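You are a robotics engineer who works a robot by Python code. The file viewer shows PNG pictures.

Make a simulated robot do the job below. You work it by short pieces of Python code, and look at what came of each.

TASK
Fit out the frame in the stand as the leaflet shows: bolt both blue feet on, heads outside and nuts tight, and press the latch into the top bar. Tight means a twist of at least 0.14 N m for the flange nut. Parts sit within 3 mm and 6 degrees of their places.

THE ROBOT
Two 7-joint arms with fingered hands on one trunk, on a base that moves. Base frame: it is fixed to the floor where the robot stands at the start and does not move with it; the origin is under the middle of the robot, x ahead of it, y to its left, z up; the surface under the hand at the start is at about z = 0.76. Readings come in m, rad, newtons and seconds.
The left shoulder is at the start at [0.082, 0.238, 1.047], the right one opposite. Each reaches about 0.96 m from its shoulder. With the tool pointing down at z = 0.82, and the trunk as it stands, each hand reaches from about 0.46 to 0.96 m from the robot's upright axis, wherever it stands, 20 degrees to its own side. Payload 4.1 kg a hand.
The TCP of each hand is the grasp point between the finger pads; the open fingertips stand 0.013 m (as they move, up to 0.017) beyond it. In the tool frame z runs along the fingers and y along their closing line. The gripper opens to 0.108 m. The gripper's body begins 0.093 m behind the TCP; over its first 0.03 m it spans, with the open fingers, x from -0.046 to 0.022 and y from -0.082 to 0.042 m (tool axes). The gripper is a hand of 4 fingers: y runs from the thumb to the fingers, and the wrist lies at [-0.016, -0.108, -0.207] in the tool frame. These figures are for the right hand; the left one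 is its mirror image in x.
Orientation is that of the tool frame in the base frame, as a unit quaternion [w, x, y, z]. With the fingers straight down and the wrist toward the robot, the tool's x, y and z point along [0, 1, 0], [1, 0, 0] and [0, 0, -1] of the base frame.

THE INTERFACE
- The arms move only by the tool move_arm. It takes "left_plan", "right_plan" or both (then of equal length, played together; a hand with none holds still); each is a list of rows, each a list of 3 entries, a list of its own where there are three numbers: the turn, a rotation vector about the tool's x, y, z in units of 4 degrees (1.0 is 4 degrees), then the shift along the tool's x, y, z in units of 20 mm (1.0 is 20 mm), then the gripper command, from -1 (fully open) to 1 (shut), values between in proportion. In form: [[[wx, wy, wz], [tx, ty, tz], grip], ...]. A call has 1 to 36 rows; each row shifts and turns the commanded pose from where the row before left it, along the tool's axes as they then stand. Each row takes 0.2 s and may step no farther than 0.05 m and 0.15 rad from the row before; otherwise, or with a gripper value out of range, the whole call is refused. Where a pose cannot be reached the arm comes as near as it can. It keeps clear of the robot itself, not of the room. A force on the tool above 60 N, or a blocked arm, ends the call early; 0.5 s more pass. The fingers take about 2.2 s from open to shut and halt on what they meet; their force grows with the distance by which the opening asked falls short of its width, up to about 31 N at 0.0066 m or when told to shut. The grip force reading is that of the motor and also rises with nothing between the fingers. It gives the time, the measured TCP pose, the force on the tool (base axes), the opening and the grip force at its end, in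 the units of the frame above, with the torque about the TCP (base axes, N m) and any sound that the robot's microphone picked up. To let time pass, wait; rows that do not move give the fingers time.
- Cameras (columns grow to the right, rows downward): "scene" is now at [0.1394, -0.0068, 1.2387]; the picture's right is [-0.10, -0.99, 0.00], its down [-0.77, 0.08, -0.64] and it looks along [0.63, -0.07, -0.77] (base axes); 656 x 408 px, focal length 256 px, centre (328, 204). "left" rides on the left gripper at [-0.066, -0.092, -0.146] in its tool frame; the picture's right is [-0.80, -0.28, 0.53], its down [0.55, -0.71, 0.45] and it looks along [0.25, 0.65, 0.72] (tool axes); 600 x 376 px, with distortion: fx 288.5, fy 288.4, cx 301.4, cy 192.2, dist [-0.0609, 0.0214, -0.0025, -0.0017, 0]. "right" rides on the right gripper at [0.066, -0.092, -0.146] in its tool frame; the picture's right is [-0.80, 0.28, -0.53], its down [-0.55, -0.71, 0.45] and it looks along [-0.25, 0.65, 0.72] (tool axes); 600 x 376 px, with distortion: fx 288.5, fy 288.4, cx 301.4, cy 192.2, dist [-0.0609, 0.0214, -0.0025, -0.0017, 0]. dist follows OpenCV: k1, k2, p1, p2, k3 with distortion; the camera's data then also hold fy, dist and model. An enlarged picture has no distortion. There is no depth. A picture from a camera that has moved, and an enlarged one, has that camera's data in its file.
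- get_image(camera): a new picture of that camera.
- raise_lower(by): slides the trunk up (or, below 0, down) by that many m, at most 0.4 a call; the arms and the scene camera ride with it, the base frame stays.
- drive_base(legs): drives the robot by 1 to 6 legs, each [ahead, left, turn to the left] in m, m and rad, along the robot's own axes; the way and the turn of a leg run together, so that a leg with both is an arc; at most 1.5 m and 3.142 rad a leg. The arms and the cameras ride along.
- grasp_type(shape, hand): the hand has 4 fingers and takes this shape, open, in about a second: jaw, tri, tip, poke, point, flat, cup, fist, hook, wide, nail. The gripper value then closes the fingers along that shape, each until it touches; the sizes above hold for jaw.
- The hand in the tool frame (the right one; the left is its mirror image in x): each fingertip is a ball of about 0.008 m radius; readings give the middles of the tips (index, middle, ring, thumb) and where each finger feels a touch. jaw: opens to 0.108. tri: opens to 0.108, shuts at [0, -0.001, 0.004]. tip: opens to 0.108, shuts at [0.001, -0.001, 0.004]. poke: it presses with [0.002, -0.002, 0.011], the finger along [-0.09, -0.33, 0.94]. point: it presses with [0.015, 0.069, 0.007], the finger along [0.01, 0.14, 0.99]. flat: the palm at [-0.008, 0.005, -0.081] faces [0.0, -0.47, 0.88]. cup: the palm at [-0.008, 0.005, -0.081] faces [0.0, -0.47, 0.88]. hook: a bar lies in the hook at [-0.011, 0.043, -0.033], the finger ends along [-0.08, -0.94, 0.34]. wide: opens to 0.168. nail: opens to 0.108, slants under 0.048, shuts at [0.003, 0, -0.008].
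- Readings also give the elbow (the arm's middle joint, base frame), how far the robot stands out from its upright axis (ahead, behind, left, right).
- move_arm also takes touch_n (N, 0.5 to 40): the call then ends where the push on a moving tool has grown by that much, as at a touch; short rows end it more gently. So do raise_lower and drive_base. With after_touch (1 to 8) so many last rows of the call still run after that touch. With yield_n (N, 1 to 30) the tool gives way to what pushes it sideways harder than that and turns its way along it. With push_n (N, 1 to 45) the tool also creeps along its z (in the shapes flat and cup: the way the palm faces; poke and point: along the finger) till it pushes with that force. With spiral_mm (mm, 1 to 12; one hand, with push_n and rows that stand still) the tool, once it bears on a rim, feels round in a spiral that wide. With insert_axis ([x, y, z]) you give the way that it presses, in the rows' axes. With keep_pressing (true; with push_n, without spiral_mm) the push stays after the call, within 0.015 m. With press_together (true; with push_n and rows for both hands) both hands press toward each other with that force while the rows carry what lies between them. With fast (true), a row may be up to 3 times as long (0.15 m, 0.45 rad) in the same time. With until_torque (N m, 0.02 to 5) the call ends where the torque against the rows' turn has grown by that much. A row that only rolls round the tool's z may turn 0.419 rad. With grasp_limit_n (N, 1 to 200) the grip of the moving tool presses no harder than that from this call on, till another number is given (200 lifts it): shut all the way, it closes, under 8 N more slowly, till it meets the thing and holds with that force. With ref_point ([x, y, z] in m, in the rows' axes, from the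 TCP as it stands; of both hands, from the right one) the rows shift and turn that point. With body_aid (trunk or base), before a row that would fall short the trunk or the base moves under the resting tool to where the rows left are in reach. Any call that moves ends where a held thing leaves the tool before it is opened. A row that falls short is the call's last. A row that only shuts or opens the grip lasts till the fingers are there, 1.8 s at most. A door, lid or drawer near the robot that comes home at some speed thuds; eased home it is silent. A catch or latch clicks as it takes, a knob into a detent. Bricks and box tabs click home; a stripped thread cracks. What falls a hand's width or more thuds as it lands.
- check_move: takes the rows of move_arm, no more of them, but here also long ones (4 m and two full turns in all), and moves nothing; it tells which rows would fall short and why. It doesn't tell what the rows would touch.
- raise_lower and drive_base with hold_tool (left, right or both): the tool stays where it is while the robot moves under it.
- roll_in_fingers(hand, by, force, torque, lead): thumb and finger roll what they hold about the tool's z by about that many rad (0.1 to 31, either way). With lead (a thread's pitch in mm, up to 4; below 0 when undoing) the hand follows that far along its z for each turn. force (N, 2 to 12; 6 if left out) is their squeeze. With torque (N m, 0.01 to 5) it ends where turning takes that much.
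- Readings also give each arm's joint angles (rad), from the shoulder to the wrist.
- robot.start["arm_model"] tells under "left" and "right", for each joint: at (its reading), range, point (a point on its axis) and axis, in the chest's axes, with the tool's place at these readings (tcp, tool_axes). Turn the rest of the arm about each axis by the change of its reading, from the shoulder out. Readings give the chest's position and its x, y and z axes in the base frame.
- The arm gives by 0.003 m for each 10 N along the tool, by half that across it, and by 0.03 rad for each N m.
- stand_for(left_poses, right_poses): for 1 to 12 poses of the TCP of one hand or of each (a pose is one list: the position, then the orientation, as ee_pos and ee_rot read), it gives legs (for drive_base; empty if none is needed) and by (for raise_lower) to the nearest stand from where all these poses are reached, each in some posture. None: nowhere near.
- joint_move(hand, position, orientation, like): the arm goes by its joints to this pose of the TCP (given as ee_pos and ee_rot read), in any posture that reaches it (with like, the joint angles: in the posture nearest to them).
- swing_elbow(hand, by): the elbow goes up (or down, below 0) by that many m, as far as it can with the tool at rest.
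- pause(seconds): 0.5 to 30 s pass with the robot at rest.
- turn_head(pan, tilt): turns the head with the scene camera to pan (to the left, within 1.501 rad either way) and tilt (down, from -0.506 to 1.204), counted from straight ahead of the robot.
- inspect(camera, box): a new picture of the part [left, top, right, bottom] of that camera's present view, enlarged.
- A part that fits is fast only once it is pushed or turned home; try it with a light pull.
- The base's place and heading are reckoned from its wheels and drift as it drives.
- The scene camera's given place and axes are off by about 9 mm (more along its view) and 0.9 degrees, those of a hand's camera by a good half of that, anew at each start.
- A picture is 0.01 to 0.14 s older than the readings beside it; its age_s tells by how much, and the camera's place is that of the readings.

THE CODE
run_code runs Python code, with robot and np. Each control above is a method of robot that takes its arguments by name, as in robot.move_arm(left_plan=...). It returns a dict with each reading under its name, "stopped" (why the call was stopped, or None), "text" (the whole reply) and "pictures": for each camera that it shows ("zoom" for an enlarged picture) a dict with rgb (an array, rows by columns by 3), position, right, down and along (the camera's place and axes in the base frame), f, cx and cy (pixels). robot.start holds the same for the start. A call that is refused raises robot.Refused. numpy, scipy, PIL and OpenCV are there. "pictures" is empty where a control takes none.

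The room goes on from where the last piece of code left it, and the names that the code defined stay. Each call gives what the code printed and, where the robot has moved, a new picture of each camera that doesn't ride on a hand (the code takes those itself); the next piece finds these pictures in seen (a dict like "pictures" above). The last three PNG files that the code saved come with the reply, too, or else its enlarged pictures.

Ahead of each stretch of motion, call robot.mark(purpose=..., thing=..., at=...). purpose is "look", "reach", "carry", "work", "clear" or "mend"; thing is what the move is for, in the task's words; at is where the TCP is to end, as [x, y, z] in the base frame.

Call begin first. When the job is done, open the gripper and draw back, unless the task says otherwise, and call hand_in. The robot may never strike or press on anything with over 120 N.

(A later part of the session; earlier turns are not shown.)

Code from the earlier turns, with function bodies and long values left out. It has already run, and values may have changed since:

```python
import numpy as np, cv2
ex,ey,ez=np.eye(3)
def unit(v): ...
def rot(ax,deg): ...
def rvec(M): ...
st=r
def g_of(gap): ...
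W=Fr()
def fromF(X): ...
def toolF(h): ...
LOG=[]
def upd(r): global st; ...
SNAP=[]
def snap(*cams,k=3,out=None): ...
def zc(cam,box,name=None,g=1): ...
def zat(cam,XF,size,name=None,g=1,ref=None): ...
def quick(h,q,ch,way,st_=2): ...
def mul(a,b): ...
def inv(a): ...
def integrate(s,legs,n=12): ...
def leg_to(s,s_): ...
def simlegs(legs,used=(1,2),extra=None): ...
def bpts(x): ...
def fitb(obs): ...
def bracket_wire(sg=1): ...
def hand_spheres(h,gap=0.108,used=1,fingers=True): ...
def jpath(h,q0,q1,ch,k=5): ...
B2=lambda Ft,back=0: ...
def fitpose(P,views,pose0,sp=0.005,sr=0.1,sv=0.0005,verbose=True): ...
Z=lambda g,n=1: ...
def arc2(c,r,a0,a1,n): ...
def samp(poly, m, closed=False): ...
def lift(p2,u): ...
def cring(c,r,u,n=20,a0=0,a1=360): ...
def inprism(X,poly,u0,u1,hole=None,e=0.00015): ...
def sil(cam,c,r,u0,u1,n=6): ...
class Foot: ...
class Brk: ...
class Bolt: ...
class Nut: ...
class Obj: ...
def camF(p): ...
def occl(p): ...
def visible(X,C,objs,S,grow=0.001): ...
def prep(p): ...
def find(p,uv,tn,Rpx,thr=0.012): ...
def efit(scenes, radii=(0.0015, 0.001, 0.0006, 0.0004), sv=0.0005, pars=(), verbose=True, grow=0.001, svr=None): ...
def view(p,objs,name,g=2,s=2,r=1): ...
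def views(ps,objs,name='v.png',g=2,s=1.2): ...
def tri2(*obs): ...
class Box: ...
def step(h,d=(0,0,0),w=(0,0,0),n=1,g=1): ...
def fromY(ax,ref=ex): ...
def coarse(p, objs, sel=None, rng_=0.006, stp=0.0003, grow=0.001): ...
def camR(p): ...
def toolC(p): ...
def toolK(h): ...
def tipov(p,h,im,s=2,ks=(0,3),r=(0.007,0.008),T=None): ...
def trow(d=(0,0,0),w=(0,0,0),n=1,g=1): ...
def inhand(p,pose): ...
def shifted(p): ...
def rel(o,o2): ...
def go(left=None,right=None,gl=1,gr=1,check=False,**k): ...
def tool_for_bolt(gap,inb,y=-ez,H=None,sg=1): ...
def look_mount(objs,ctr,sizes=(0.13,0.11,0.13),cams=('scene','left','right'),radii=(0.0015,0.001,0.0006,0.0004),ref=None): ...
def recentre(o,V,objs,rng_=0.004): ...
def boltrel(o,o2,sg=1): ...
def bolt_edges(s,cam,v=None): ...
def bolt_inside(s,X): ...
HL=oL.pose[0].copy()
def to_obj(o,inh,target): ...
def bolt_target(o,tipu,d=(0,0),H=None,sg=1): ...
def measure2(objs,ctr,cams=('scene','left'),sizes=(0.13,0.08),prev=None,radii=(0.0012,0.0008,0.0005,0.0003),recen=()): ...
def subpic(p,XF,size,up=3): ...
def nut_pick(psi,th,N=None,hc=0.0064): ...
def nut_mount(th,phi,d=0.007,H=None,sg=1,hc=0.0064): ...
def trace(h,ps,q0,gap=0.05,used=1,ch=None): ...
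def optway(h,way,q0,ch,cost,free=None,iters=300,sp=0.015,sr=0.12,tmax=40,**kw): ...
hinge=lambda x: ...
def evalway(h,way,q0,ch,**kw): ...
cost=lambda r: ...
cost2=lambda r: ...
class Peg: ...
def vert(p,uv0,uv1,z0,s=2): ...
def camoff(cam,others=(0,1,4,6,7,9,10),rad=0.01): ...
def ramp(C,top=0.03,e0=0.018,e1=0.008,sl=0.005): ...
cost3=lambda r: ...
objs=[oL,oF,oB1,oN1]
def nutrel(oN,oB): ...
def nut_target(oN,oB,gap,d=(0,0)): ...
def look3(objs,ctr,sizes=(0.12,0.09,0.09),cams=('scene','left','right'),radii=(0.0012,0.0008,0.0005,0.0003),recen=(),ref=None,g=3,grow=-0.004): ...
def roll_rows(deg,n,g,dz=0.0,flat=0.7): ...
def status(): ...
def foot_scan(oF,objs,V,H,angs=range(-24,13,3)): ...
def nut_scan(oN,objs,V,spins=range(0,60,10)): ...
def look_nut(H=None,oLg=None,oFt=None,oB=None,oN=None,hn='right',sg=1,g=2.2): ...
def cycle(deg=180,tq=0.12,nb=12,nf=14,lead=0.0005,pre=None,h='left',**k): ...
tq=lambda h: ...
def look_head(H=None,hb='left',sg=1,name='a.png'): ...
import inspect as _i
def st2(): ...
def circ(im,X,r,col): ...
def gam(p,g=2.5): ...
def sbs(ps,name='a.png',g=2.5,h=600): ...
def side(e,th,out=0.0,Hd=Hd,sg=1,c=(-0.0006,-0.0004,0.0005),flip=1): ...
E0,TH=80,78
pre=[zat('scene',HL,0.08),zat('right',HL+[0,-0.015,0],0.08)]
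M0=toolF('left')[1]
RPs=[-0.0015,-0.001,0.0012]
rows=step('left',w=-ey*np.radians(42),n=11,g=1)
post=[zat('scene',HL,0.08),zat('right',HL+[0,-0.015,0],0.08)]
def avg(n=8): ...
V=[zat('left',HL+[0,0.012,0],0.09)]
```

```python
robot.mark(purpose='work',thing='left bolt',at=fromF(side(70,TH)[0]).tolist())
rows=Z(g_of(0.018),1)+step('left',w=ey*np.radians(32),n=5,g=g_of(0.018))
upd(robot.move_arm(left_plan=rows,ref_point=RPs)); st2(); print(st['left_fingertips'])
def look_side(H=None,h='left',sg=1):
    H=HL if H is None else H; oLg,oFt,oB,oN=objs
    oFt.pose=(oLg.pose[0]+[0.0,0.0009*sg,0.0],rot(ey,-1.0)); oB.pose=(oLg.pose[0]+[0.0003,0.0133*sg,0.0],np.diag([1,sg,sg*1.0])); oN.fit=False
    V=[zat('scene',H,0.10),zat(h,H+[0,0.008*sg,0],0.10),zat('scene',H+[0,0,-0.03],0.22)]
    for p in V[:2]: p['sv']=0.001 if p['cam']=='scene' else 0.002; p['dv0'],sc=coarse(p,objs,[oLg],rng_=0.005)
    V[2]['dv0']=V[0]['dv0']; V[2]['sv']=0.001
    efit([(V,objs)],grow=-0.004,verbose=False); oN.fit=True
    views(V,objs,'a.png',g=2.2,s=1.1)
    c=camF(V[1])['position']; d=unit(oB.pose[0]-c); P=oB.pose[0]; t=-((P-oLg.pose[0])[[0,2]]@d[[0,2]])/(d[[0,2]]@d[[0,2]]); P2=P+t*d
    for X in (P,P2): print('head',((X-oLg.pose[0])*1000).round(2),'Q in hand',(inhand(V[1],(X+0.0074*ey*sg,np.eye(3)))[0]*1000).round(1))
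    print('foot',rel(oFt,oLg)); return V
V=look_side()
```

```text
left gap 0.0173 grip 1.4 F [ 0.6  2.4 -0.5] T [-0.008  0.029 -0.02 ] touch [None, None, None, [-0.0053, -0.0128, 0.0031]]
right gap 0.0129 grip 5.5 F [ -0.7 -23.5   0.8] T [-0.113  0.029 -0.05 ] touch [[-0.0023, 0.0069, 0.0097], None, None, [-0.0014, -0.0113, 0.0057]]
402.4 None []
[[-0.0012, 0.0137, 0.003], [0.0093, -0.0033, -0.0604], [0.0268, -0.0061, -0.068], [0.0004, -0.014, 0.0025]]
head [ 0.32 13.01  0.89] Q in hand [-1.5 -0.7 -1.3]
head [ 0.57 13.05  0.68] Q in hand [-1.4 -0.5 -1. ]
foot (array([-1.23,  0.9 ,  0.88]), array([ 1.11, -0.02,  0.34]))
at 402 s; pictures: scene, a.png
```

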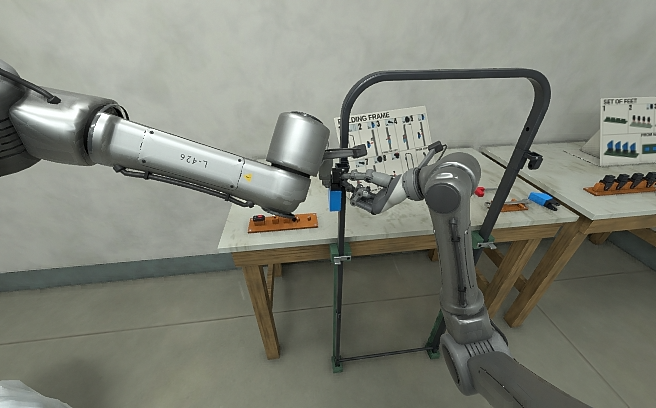

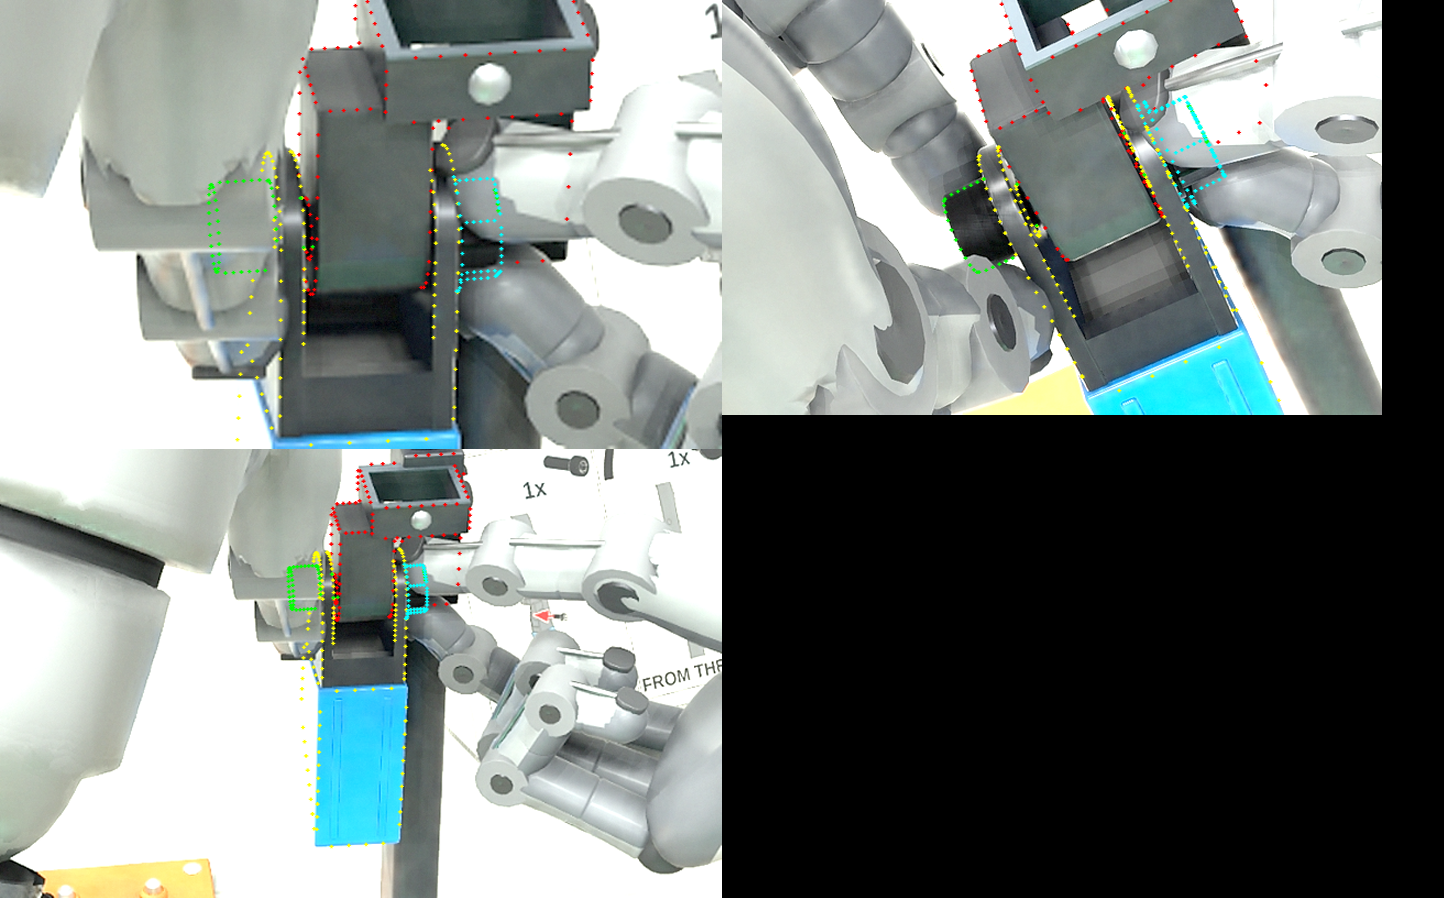

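```python
rows=trow((0,0,-0.0032),n=1,g=g_of(0.018))+Z(1,2)
upd(robot.move_arm(left_plan=rows,grasp_limit_n=28)); st2(); print(st['left_fingertips'])
def ctr(h='left'):
    t=st.get(h+'_touch'); 
    return None if not t or t[0] is None or t[3] is None else ((np.array(t[0])+t[3])/2)
c=ctr(); print(c)
if c is not None and abs(c[2]-0.002)<0.003:
    RPs=c.tolist(); M0=toolF('left')[1]
    upd(robot.move_arm(left_plan=step('left',w=-ey*np.radians(15),n=3,g=1),ref_point=RPs,until_torque=0.2))
    print('turned',np.degrees(rvec(toolF('left')[1]@M0.T)).round(1)); st2(); print(st['left_fingertips'])
```

```text
left gap 0.0096 grip 28.0 F [-0.8  2.5 -0.4] T [-0.036  0.052  0.02 ] touch [[-0.0021, 0.0058, 0.0031], None, None, [-0.0012, -0.0058, 0.0027]]
right gap 0.0129 grip 5.3 F [ -1.5 -23.5   0.4] T [-0.107 -0.063 -0.09 ] touch [[-0.0014, 0.0072, 0.0086], None, None, [-0.0015, -0.0125, 0.0069]]
403.7 None []
[[-0.0004, 0.0099, 0.0031], [0.0101, -0.0027, -0.0619], [0.0272, -0.0054, -0.0704], [-0.0007, -0.0111, 0.0015]]
[-0.0016  0.      0.0029]
turned [ -0.1 -14.6   0.1]
left gap 0.0093 grip 28.3 F [ 0.6  4.  -1.1] T [ 0.019  0.078 -0.02 ] touch [[-0.0024, 0.0066, 0.0013], None, None, [-0.0004, -0.0062, 0.0037]]
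right gap 0.0128 grip 4.6 F [ -2.  -23.8  -0.4] T [-0.037 -0.052 -0.09 ] touch [[-0.0021, 0.0058, 0.0088], None, None, [-0.0009, -0.0116, 0.0072]]
404.9 None []
[[-0.0002, 0.0107, 0.0038], [0.0088, -0.0034, -0.0636], [0.0277, -0.0048, -0.0708], [-0.0009, -0.0105, 0.0017]]
at 405 s; pictures: scene
```

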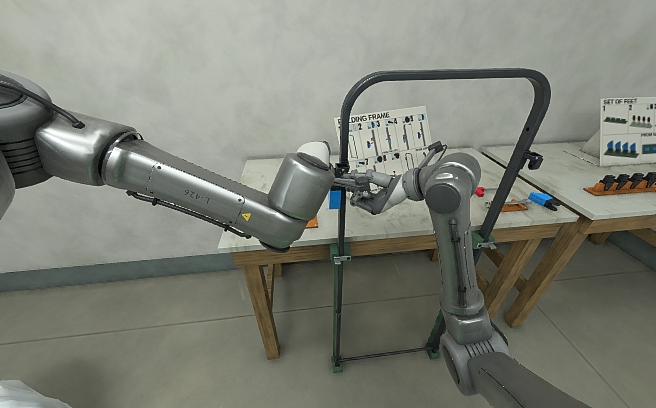

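```python
M0=toolF('left')[1]
upd(robot.move_arm(left_plan=step('left',w=-ey*np.radians(22),n=4,g=1),ref_point=[-0.0015,0,0.0027],until_torque=0.14))
print('turned',np.degrees(rvec(toolF('left')[1]@M0.T)).round(1)); st2(); print(st['left_fingertips']); print(st['text'][:300])
post2=[zat('left',HL+[0,0.0,0],0.09),zat('right',HL+[0,-0.015,0],0.08)]
sbs([post2[0]],'a.png',3.0,600); sbs([post[1],post2[1]],'b.png',2.5,450)
```

```text
turned [  0.2 -22.5   0. ]
left gap 0.0094 grip 21.3 F [ 0.4  2.1 -0.1] T [0.006 0.158 0.   ] touch [[-0.002, 0.0075, 0.003], None, None, [-0.0002, -0.006, 0.0042]]
right gap 0.0128 grip 4.9 F [ -3.3 -22.9  -0.2] T [-0.075 -0.064 -0.08 ] touch [[-0.0013, 0.007, 0.0075], None, None, [-0.0008, -0.0114, 0.0067]]
406.2 None []
[[-0.0002, 0.0107, 0.0038], [0.0088, -0.0034, -0.0636], [0.0277, -0.0048, -0.0708], [-0.0009, -0.0105, 0.0017]]
t: 406.2
left_ee_pos: [0.484, 0.3593, 0.9976]
left_ee_rot: [0.432, 0.73, 0.485, 0.212]
left_force: [1.0, 1.9, -0.1]
left_torque: [0.05, 0.15, 0.0]
left_finger_gap: 0.0094
left_grip_force: 21.3
left_shape: tip
left_fingertips: [[-0.0002, 0.0107, 0.0038], [0.0088, -0.0034, -0.0636], [0.0277, -0.0048,
at 406 s; pictures: scene, a.png, b.png
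```

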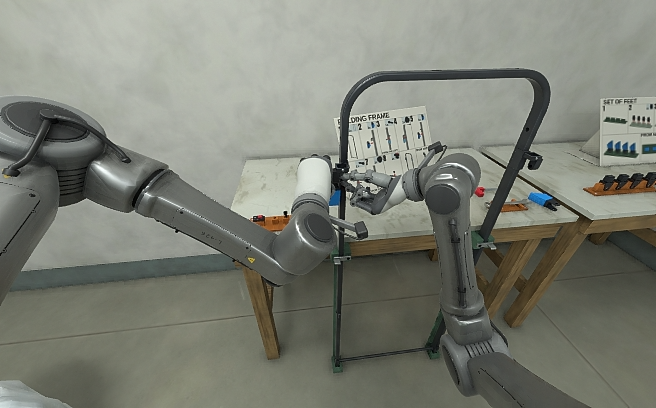

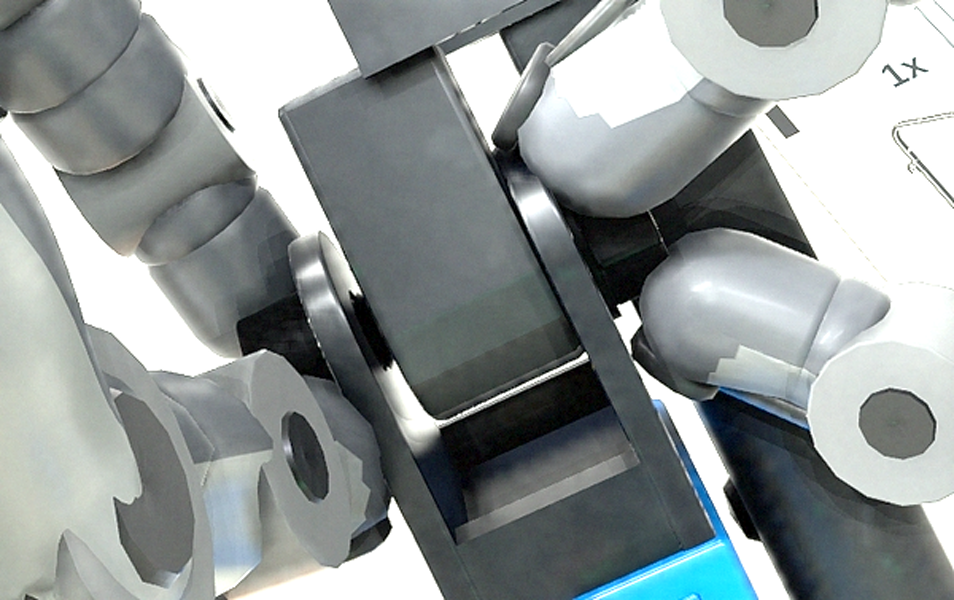

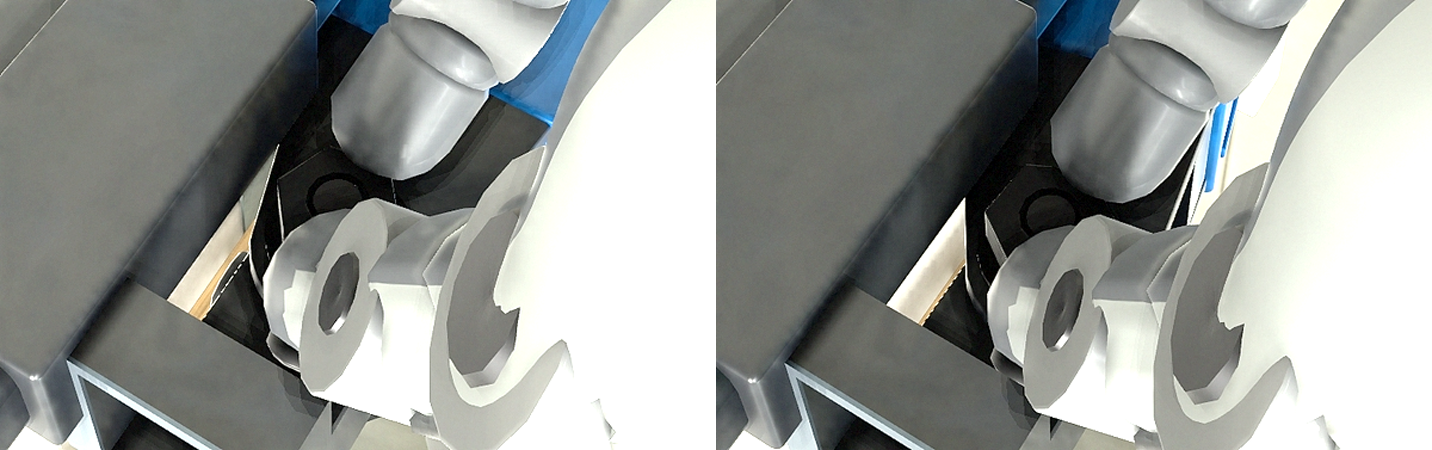

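```python
upd(robot.move_arm(left_plan=step('left',(0,0.001,0),n=2,g=1),right_plan=step('right',(0,0.0055,0),n=2,g=1))); st2()
M0=toolF('left')[1]; pre=zat('right',HL+[0,-0.015,0],0.08)
upd(robot.move_arm(left_plan=step('left',w=-ey*np.radians(13),n=3,g=1),ref_point=[-0.0012,0.0003,0.003],until_torque=0.1))
print('turned',np.degrees(rvec(toolF('left')[1]@M0.T)).round(1)); st2(); print(st['left_fingertips'])
post2=[zat('left',HL+[0,0.0,0],0.09),zat('right',HL+[0,-0.015,0],0.08)]
sbs([post2[0]],'a.png',3.0,600); sbs([pre,post2[1]],'b.png',2.5,450)
```

```text
left gap 0.0113 grip 5.3 F [-5.8  4.   3.1] T [ 0.022 -0.004  0.   ] touch [[-0.002, 0.0038, 0.0047], None, None, [-0.0006, -0.0061, 0.0046]]
right gap 0.0132 grip 5.6 F [ -0.6 -31.2  -0.5] T [ 0.032 -0.001 -0.06 ] touch [[-0.0025, 0.0067, 0.0083], None, None, [-0.0019, -0.0134, 0.009]]
407.1 None []
turned [  0.1 -12.8  -0.4]
left gap 0.0102 grip 4.7 F [-9.3  0.3  0.1] T [0.037 0.052 0.   ] touch [[-0.0034, 0.0047, 0.0057], None, None, [0.0003, -0.0072, 0.0066]]
right gap 0.0132 grip 4.8 F [ -0.8 -32.3   0.1] T [ 0.107 -0.01  -0.08 ] touch [[-0.0021, 0.0051, 0.008], None, None, [-0.002, -0.0129, 0.0087]]
408.1 None []
[[-0.0022, 0.0089, 0.0028], [0.0092, -0.0037, -0.0543], [0.0264, -0.0069, -0.0646], [0.0001, -0.0119, 0.0029]]
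at 408 s; pictures: scene, a.png, b.png
```

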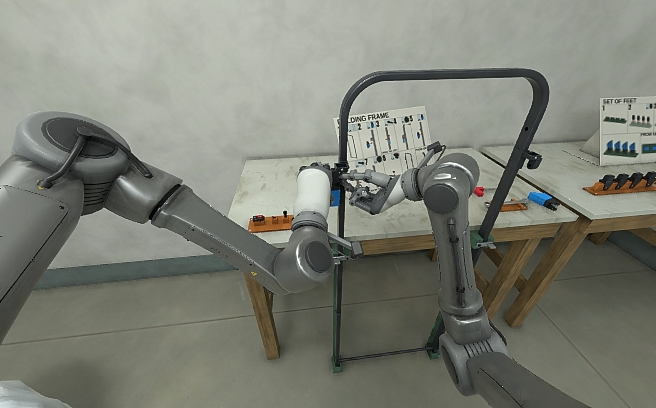

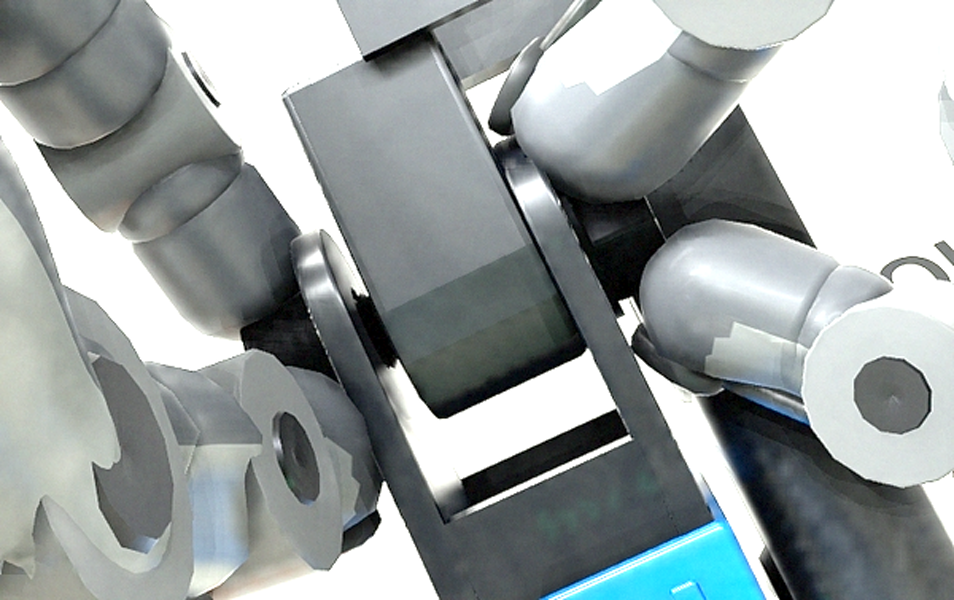

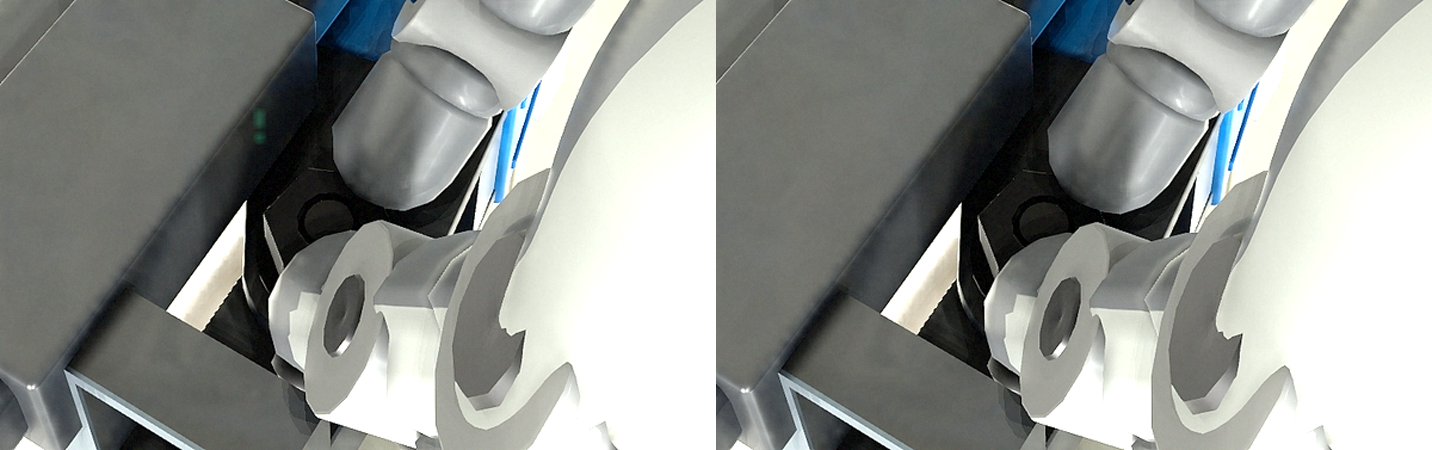

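```python
rows=Z(g_of(0.019),1)+step('left',w=ey*np.radians(42),n=6,g=g_of(0.019))
upd(robot.move_arm(left_plan=rows,ref_point=[-0.0012,0.0003,0.003])); st2(); print(st['left_fingertips'])
def look_side(H=None,h='left',sg=1,an=-1.0):
    H=HL if H is None else H; oLg,oFt,oB,oN=objs
    oFt.pose=(oLg.pose[0]+[0.0,0.0009*sg,0.0],rot(ey,an)); oB.pose=(oLg.pose[0]+[0.0003,0.0133*sg,0.0],np.diag([1,sg,sg*1.0])); oN.fit=False
    V=[zat('scene',H,0.10),zat(h,H+[0,0.008*sg,0],0.10),zat('scene',H+[0,0,-0.03],0.22)]
    for p in V[:2]: p['sv']=0.001 if p['cam']=='scene' else 0.002; p['dv0'],sc=coarse(p,objs,[oLg],rng_=0.005)
    V[2]['dv0']=V[0]['dv0']; V[2]['sv']=0.001
    efit([(V,objs)],grow=-0.004,verbose=False); oN.fit=True
    views(V,objs,'a.png',g=2.2,s=1.1)
    c=camF(V[1])['position']; d=unit(oB.pose[0]-c); P=oB.pose[0]; t=-((P-oLg.pose[0])[[0,2]]@d[[0,2]])/(d[[0,2]]@d[[0,2]]); P2=P+t*d
    for X in (P,P2): print('head',((X-oLg.pose[0])*1000).round(2),'Q in hand',(inhand(V[1],(X+0.0074*ey*sg,np.eye(3)))[0]*1000).round(1))
    print('foot',rel(oFt,oLg)); return V
V=look_side(an=-24)
```

```text
left gap 0.017 grip 0.0 F [-0.2  0.6  0.1] T [ 0.012 -0.007 -0.03 ] touch None
right gap 0.0136 grip 4.6 F [ -3.5 -31.    0.8] T [ 0.107 -0.01  -0.08 ] touch [[-0.0017, 0.0052, 0.0081], None, None, [-0.0017, -0.0126, 0.0095]]
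412.6 None []
[[-0.0015, 0.0133, 0.0033], [0.0092, -0.0037, -0.0543], [0.0264, -0.0069, -0.0646], [-0.0003, -0.0156, 0.0029]]
head [ 0.81 13.44  0.58] Q in hand [-1.5 -0.4  3. ]
head [ 0.49 13.39  0.78] Q in hand [-1.6 -0.6  2.7]
foot (array([-1.69,  1.11,  0.67]), array([ -0.37, -22.68,   0.8 ]))
at 413 s; pictures: scene, a.png
```

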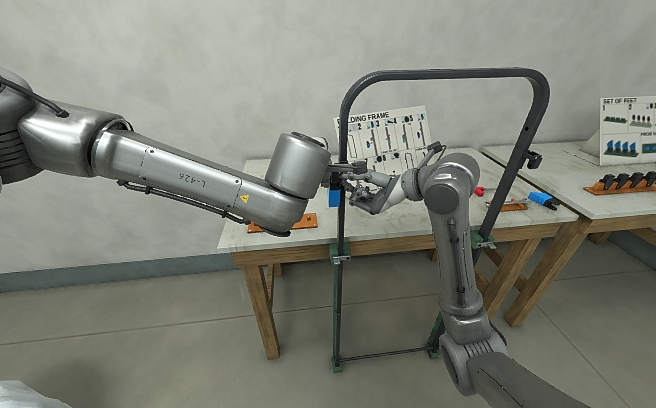

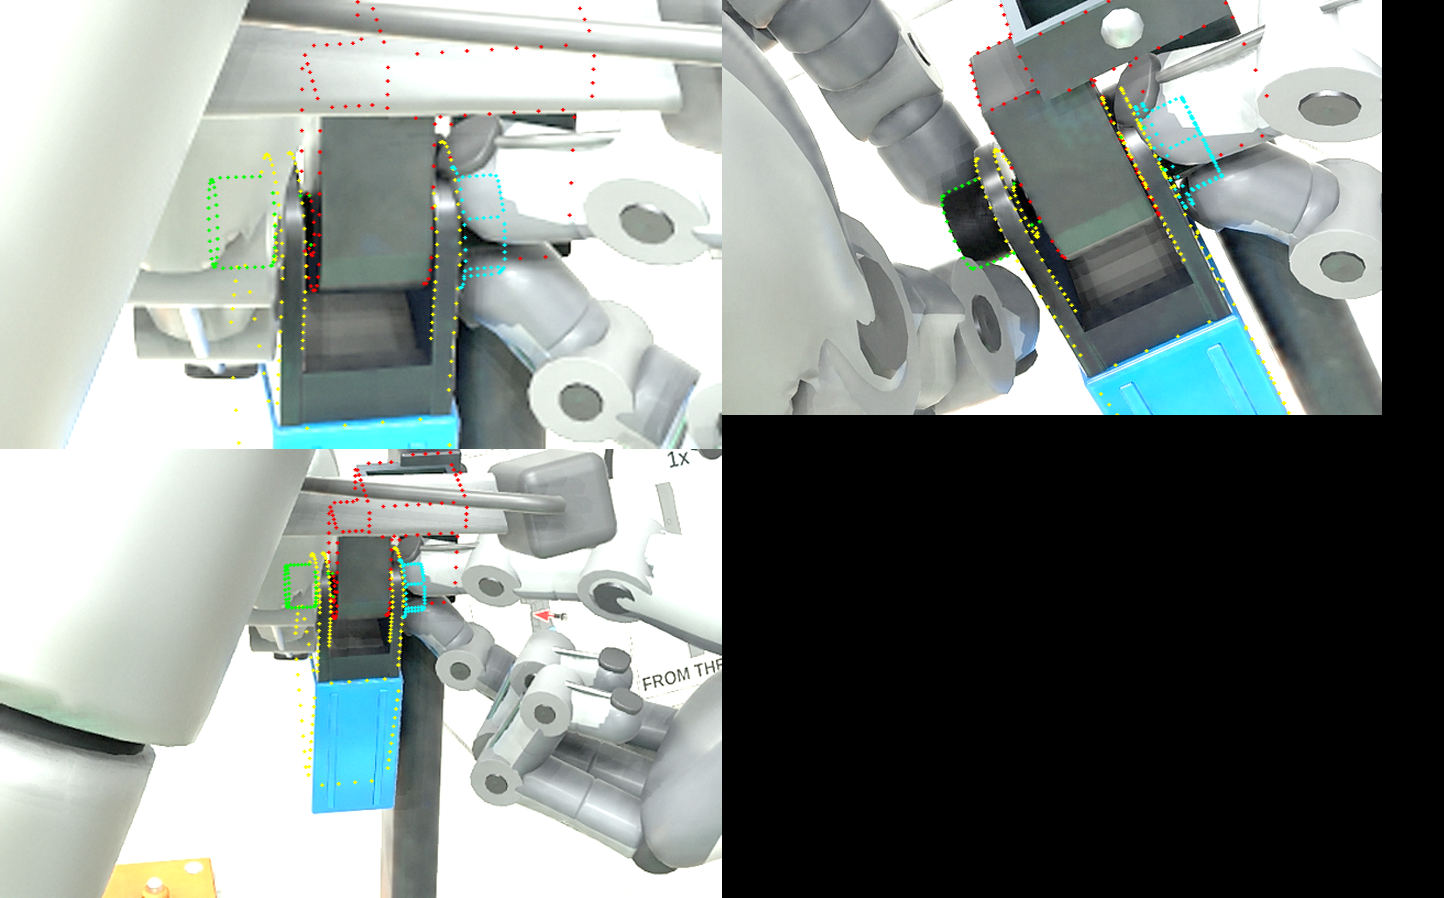

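```python
rows=trow((0,0,0.0016),n=1,g=g_of(0.019))+Z(1,2)
upd(robot.move_arm(left_plan=rows,grasp_limit_n=28)); st2()
c=ctr(); print(c); pre=zat('right',HL+[0,-0.015,0],0.08)
if c is not None and abs(c[2]-0.002)<0.002:
    RPs=[-0.0015,float(c[1])*0.5,0.0022]
    for dg,n in ((18,4),(12,3),(10,2)):
        M0=toolF('left')[1]
        upd(robot.move_arm(left_plan=step('left',w=-ey*np.radians(dg),n=n,g=1),ref_point=RPs,until_torque=0.22))
        print('turned',np.degrees(rvec(toolF('left')[1]@M0.T)).round(1)); st2()
        c=ctr()
        if tq('left')>0.185 or st['stopped'] or st['left_grip_force']<15 or c is None or abs(c[2]-0.002)>0.003: break
post2=[zat('left',HL+[0,0.0,0],0.09),zat('right',HL+[0,-0.015,0],0.08)]
sbs([post2[0]],'a.png',3.0,600); sbs([pre,post2[1]],'b.png',2.5,450)
```

```text
left gap 0.0042 grip 28.1 F [0.7 2.2 0.7] T [ 0.004 -0.051  0.01 ] touch [[-0.002, 0.0043, 0.004], None, None, [-0.0012, -0.0065, 0.0031]]
right gap 0.0136 grip 5.4 F [ -3.6 -32.1   0.3] T [ 0.141  0.052 -0.03 ] touch [[-0.0018, 0.0047, 0.0083], None, None, [-0.002, -0.0121, 0.0091]]
414.3 None []
[-0.0016 -0.0011  0.0036]
turned [  0.1 -17.7  -0.1]
left gap 0.0035 grip 27.8 F [-1.2  1.5 -0.1] T [0.046 0.128 0.01 ] touch [[-0.0023, 0.0056, 0.0033], None, None, [-0.0011, -0.006, 0.0044]]
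right gap 0.0136 grip 4.2 F [ -4.1 -31.8  -0.1] T [ 0.098 -0.086 -0.02 ] touch [[-0.0024, 0.004, 0.0085], None, None, [-0.0018, -0.0119, 0.0079]]
415.6 None []
turned [  0.  -12.5   0.7]
left gap 0.0 grip 13.1 F [-0.6 16.8  1.6] T [ 0.099  0.019 -0.06 ] touch [[-0.0058, 0.0035, 0.0041], None, None, [-0.006, -0.0084, 0.0056]]
right gap 0.0137 grip 5.0 F [ -1.8 -35.2  -0.1] T [ 0.133  0.008 -0.08 ] touch [[-0.0022, 0.0056, 0.0086], None, None, [-0.0014, -0.0117, 0.0085]]
416.7 None []
at 417 s; pictures: scene, a.png, b.png
```

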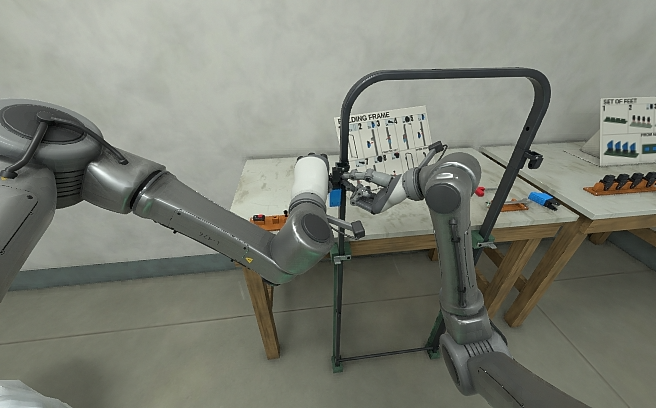

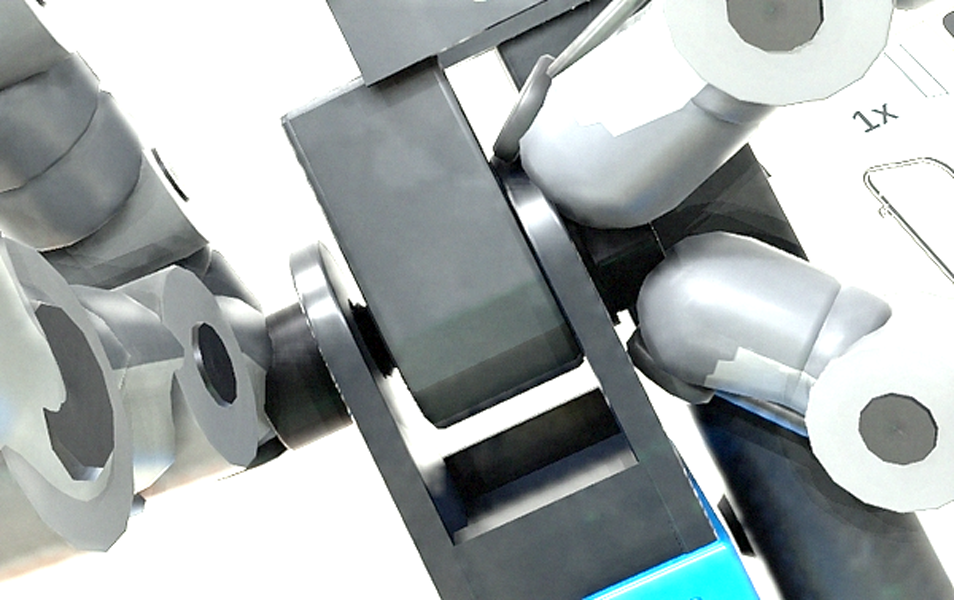

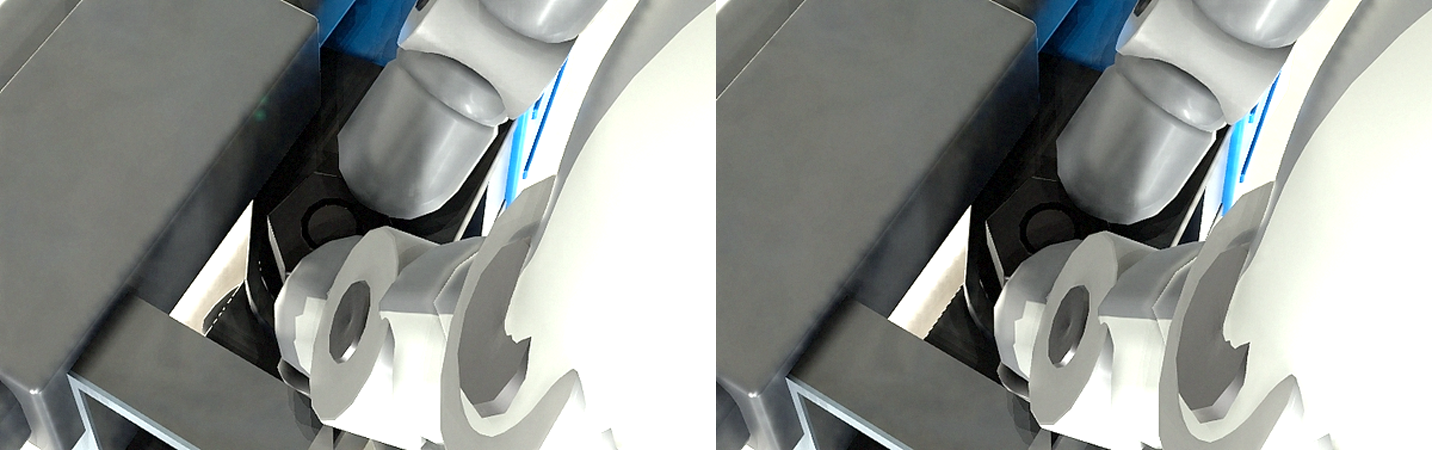

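```python
robot.mark(purpose='mend',thing='left bolt',at=fromF(side(62,TH)[0]).tolist())
rows=Z(g_of(0.02),2)+step('left',w=ey*np.radians(30),n=4,g=g_of(0.02))
upd(robot.move_arm(left_plan=rows,ref_point=RPs)); st2(); print(st['left_fingertips'])
V=look_side(an=-12)
```

```text
left gap 0.0185 grip 0.1 F [ 0.6 -0.1 -1. ] T [-0.016 -0.015 -0.02 ] touch None
right gap 0.0137 grip 4.7 F [ -9.2 -32.1   0.1] T [ 0.051 -0.068  0.02 ] touch [[-0.0025, 0.0052, 0.0075], None, None, [-0.0011, -0.0114, 0.0069]]
419.8 None []
[[0.0, 0.0188, 0.0045], [0.0087, -0.0042, -0.0516], [0.0264, -0.0073, -0.0601], [0.0008, -0.0195, 0.0049]]
head [ 1.6  13.61 -1.24] Q in hand [-1.2 -1.   2. ]
head [-0.11 13.35 -0.17] Q in hand [-1.8 -2.   0.3]
foot (array([-1.58,  1.07, -0.5 ]), array([ -0.53, -11.56,   0.22]))
at 420 s; pictures: scene, a.png
```

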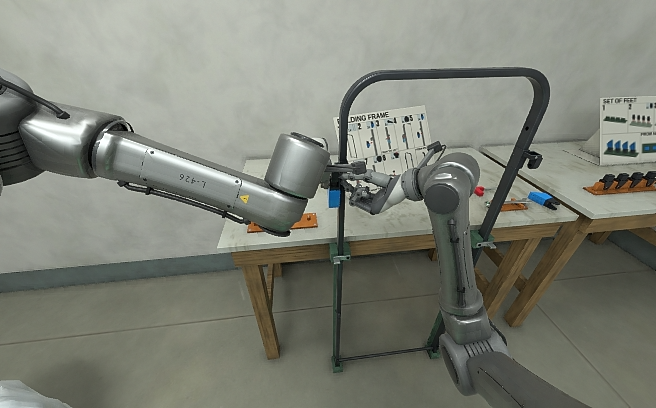

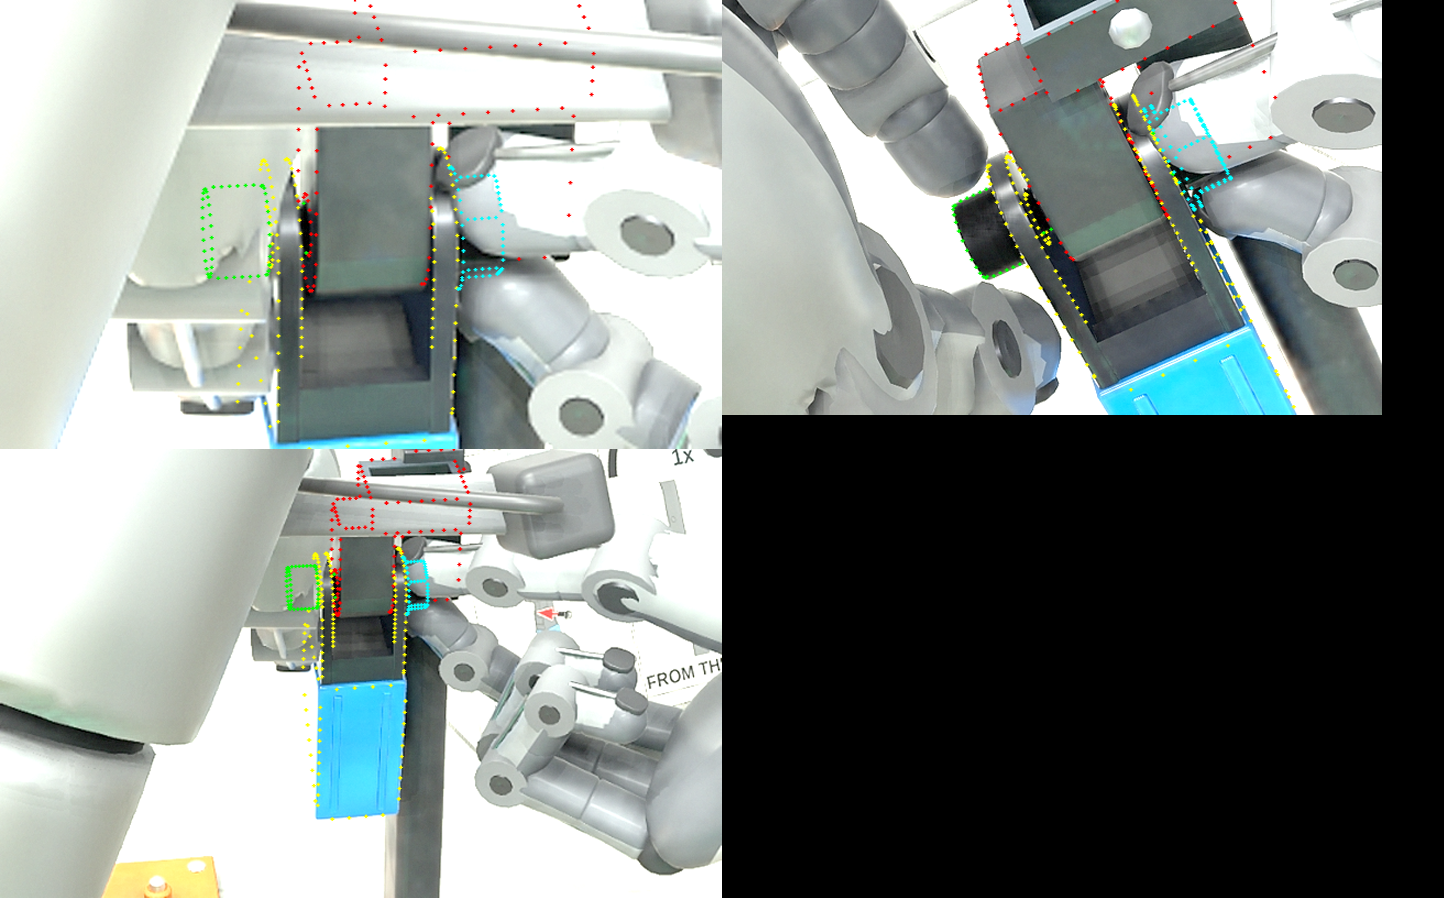

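```python
pr=zat('right',HL+[0,-0.015,0],0.08); pl=zat('left',HL+[0,-0.012,0],0.07)
sbs([post2[1],pr],'b.png',2.5,450); sbs([pl],'a.png',3,600); print(st['right_fingertips'],toolF('right')[0])
```

```text
[[0.002, 0.0069, 0.0009], [-0.0089, -0.0037, -0.0582], [-0.0273, -0.0071, -0.0659], [0.0, -0.0135, 0.0033]] [-0.0074  0.2323  0.9897]
at 420 s; pictures: b.png, a.png
```

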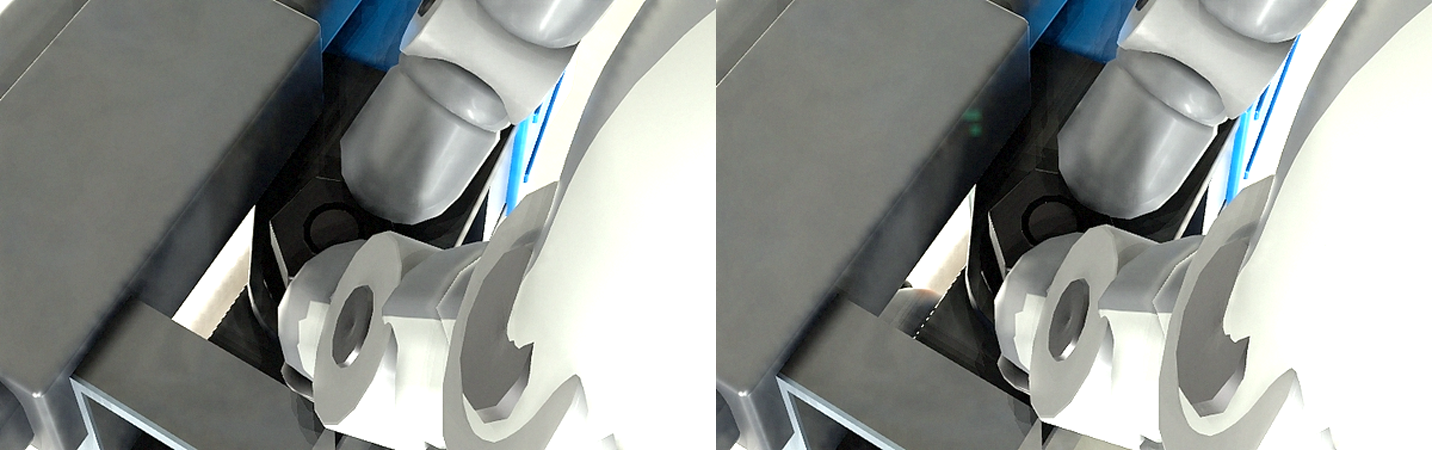

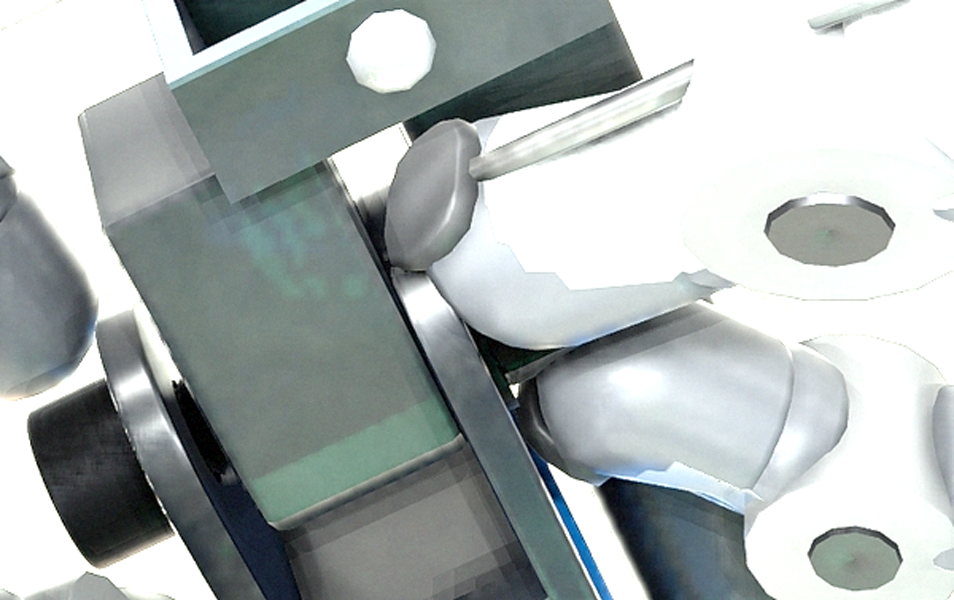

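```python
robot.mark(purpose='work',thing='left bolt',at=fromF(side(40,TH)[0]).tolist())
rows=trow((-0.0012,-0.0007,0.0),n=1,g=g_of(0.02))+Z(1,2)
upd(robot.move_arm(left_plan=rows,grasp_limit_n=27)); st2(); print(st['left_fingertips'])
c=ctr(); print(c); pre=zat('right',HL+[0,-0.015,0],0.08)
def creep(h='left',sg=1,goal=0.18,nmax=6,RPs=(-0.0015,-0.0005,0.0024)):
    for i in range(nmax):
        t=sg*tq(h); dg=float(np.clip((goal+0.01-t)/0.01*0.8,3.5,14)); M0=toolF(h)[1]
        upd(robot.move_arm(**{h+'_plan':step(h,w=-sg*ey*np.radians(dg),n=max(1,int(round(dg/5))),g=1)},ref_point=list(RPs),until_torque=0.25))
        print('turned',np.degrees(rvec(toolF(h)[1]@M0.T)).round(1)); st2(); c=ctr(h)
        if sg*tq(h)>goal or st['stopped'] or st[h+'_grip_force']<15 or c is None or abs(c[2]-0.002)>0.0035 or abs(c[0])>0.005: break
if c is not None and abs(c[2]-0.002)<0.0025: creep()
post2=[zat('left',HL+[0,0.0,0],0.09),zat('right',HL+[0,-0.015,0],0.08)]
sbs([post2[0]],'a.png',3.0,600); sbs([pre,post2[1]],'b.png',2.5,450)
```

```text
left gap 0.0042 grip 16.0 F [0.2 2.5 0.7] T [-0.037 -0.052  0.   ] touch [[-0.0017, 0.0045, 0.006], None, None, [-0.0013, -0.0061, 0.0026]]
right gap 0.0137 grip 5.0 F [ -8.1 -33.4  -0.2] T [ 0.088 -0.016 -0.01 ] touch [[-0.0019, 0.0053, 0.0087], None, None, [-0.0016, -0.0122, 0.0083]]
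421.5 None []
[[-0.0013, 0.009, 0.0037], [0.0091, -0.0047, -0.0582], [0.0268, -0.0073, -0.0671], [0.0, -0.0121, 0.003]]
[-0.0015 -0.0008  0.0043]
turned [ -0.1 -13.9  -0.5]
left gap 0.0036 grip 25.6 F [0.1 2.8 1.1] T [-0.004  0.051  0.01 ] touch [[-0.001, 0.0063, 0.0048], None, None, [-0.0008, -0.0057, 0.0044]]
right gap 0.0138 grip 5.2 F [ -7.1 -32.4   0.3] T [ 0.094 -0.108  0.   ] touch [[-0.0021, 0.0058, 0.0083], None, None, [-0.0012, -0.0112, 0.0077]]
422.6 None []
turned [  0.3 -11.    0.1]
left gap 0.003 grip 27.1 F [7.7 0.2 1.4] T [0.007 0.012 0.01 ] touch [[-0.0029, 0.0057, 0.0038], None, None, [-0.001, -0.0064, 0.001]]
right gap 0.0137 grip 5.2 F [ -9.1 -33.1   1.1] T [ 0.226 -0.059  0.03 ] touch [[-0.0017, 0.004, 0.0072], None, None, [-0.0011, -0.0116, 0.0082]]
423.5 None []
turned [ -0.2 -14.    0.5]
left gap 0.0037 grip 26.6 F [14.1  1.8 -0.6] T [-0.026 -0.018  0.04 ] touch [[-0.0022, 0.0058, -0.0028], None, None, [-0.0025, -0.0067, -0.0028]]
right gap 0.0138 grip 4.7 F [-10.6 -33.4   0.7] T [ 0.175 -0.063  0.03 ] touch [[-0.0009, 0.0038, 0.0066], None, None, [-0.0017, -0.0119, 0.0071]]
424.6 None []
at 425 s; pictures: scene, a.png, b.png
```

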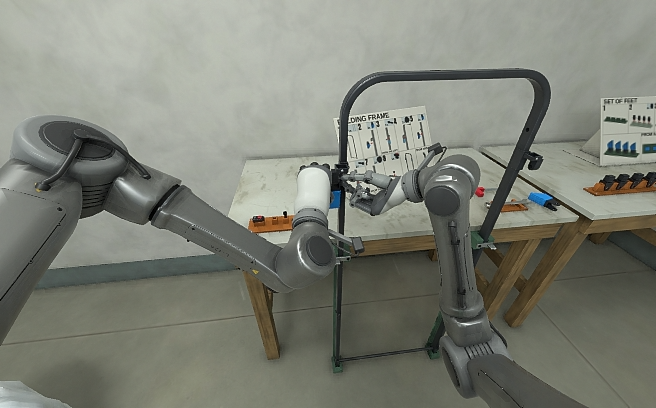

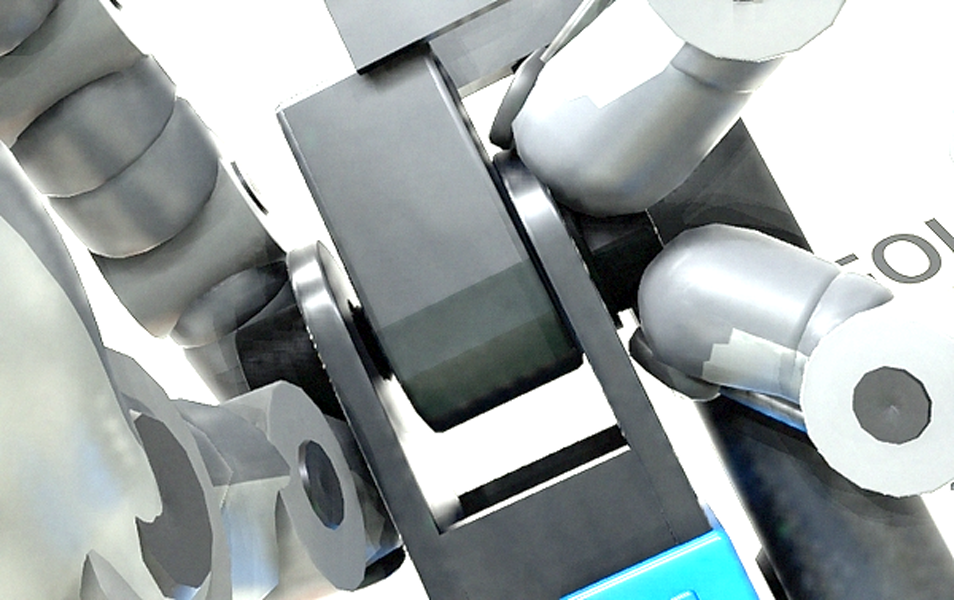

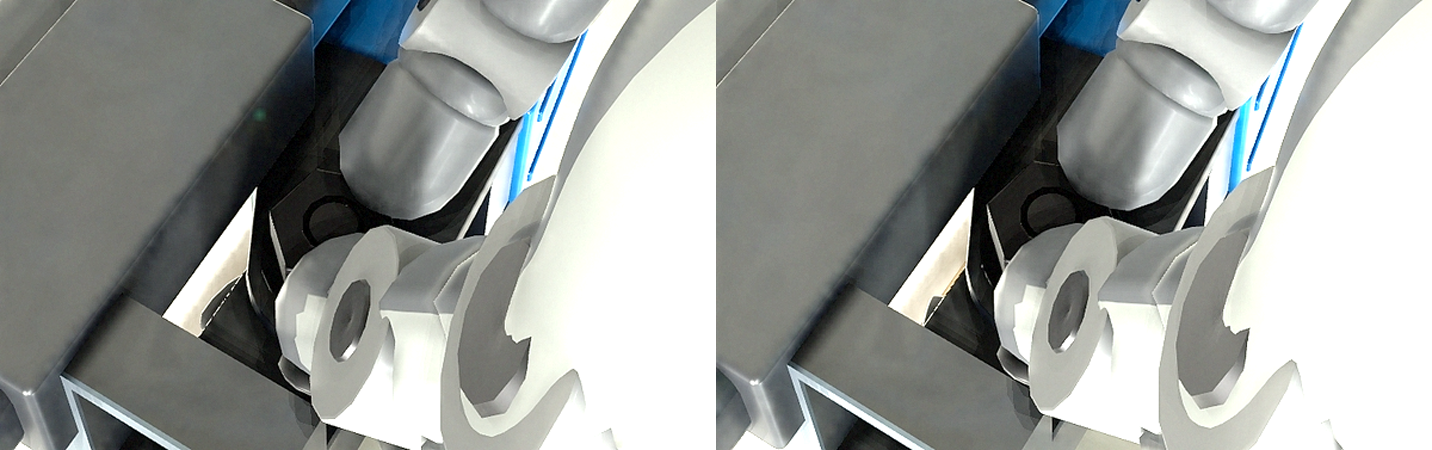

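```python
import time
p1=zat('scene',np.array([0.15,-0.38,0.78]),0.30,name='a.png',g=1.1)
p2=zat('scene',np.array([0.2,-0.25,0.78]),0.30,name='b.png',g=1.1)
print(len(SNAP),[type(s) for s in SNAP[:1]]); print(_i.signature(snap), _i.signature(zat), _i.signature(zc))
```

```text
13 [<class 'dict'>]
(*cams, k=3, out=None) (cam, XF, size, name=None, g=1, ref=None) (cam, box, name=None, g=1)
at 425 s; pictures: a.png, b.png
```

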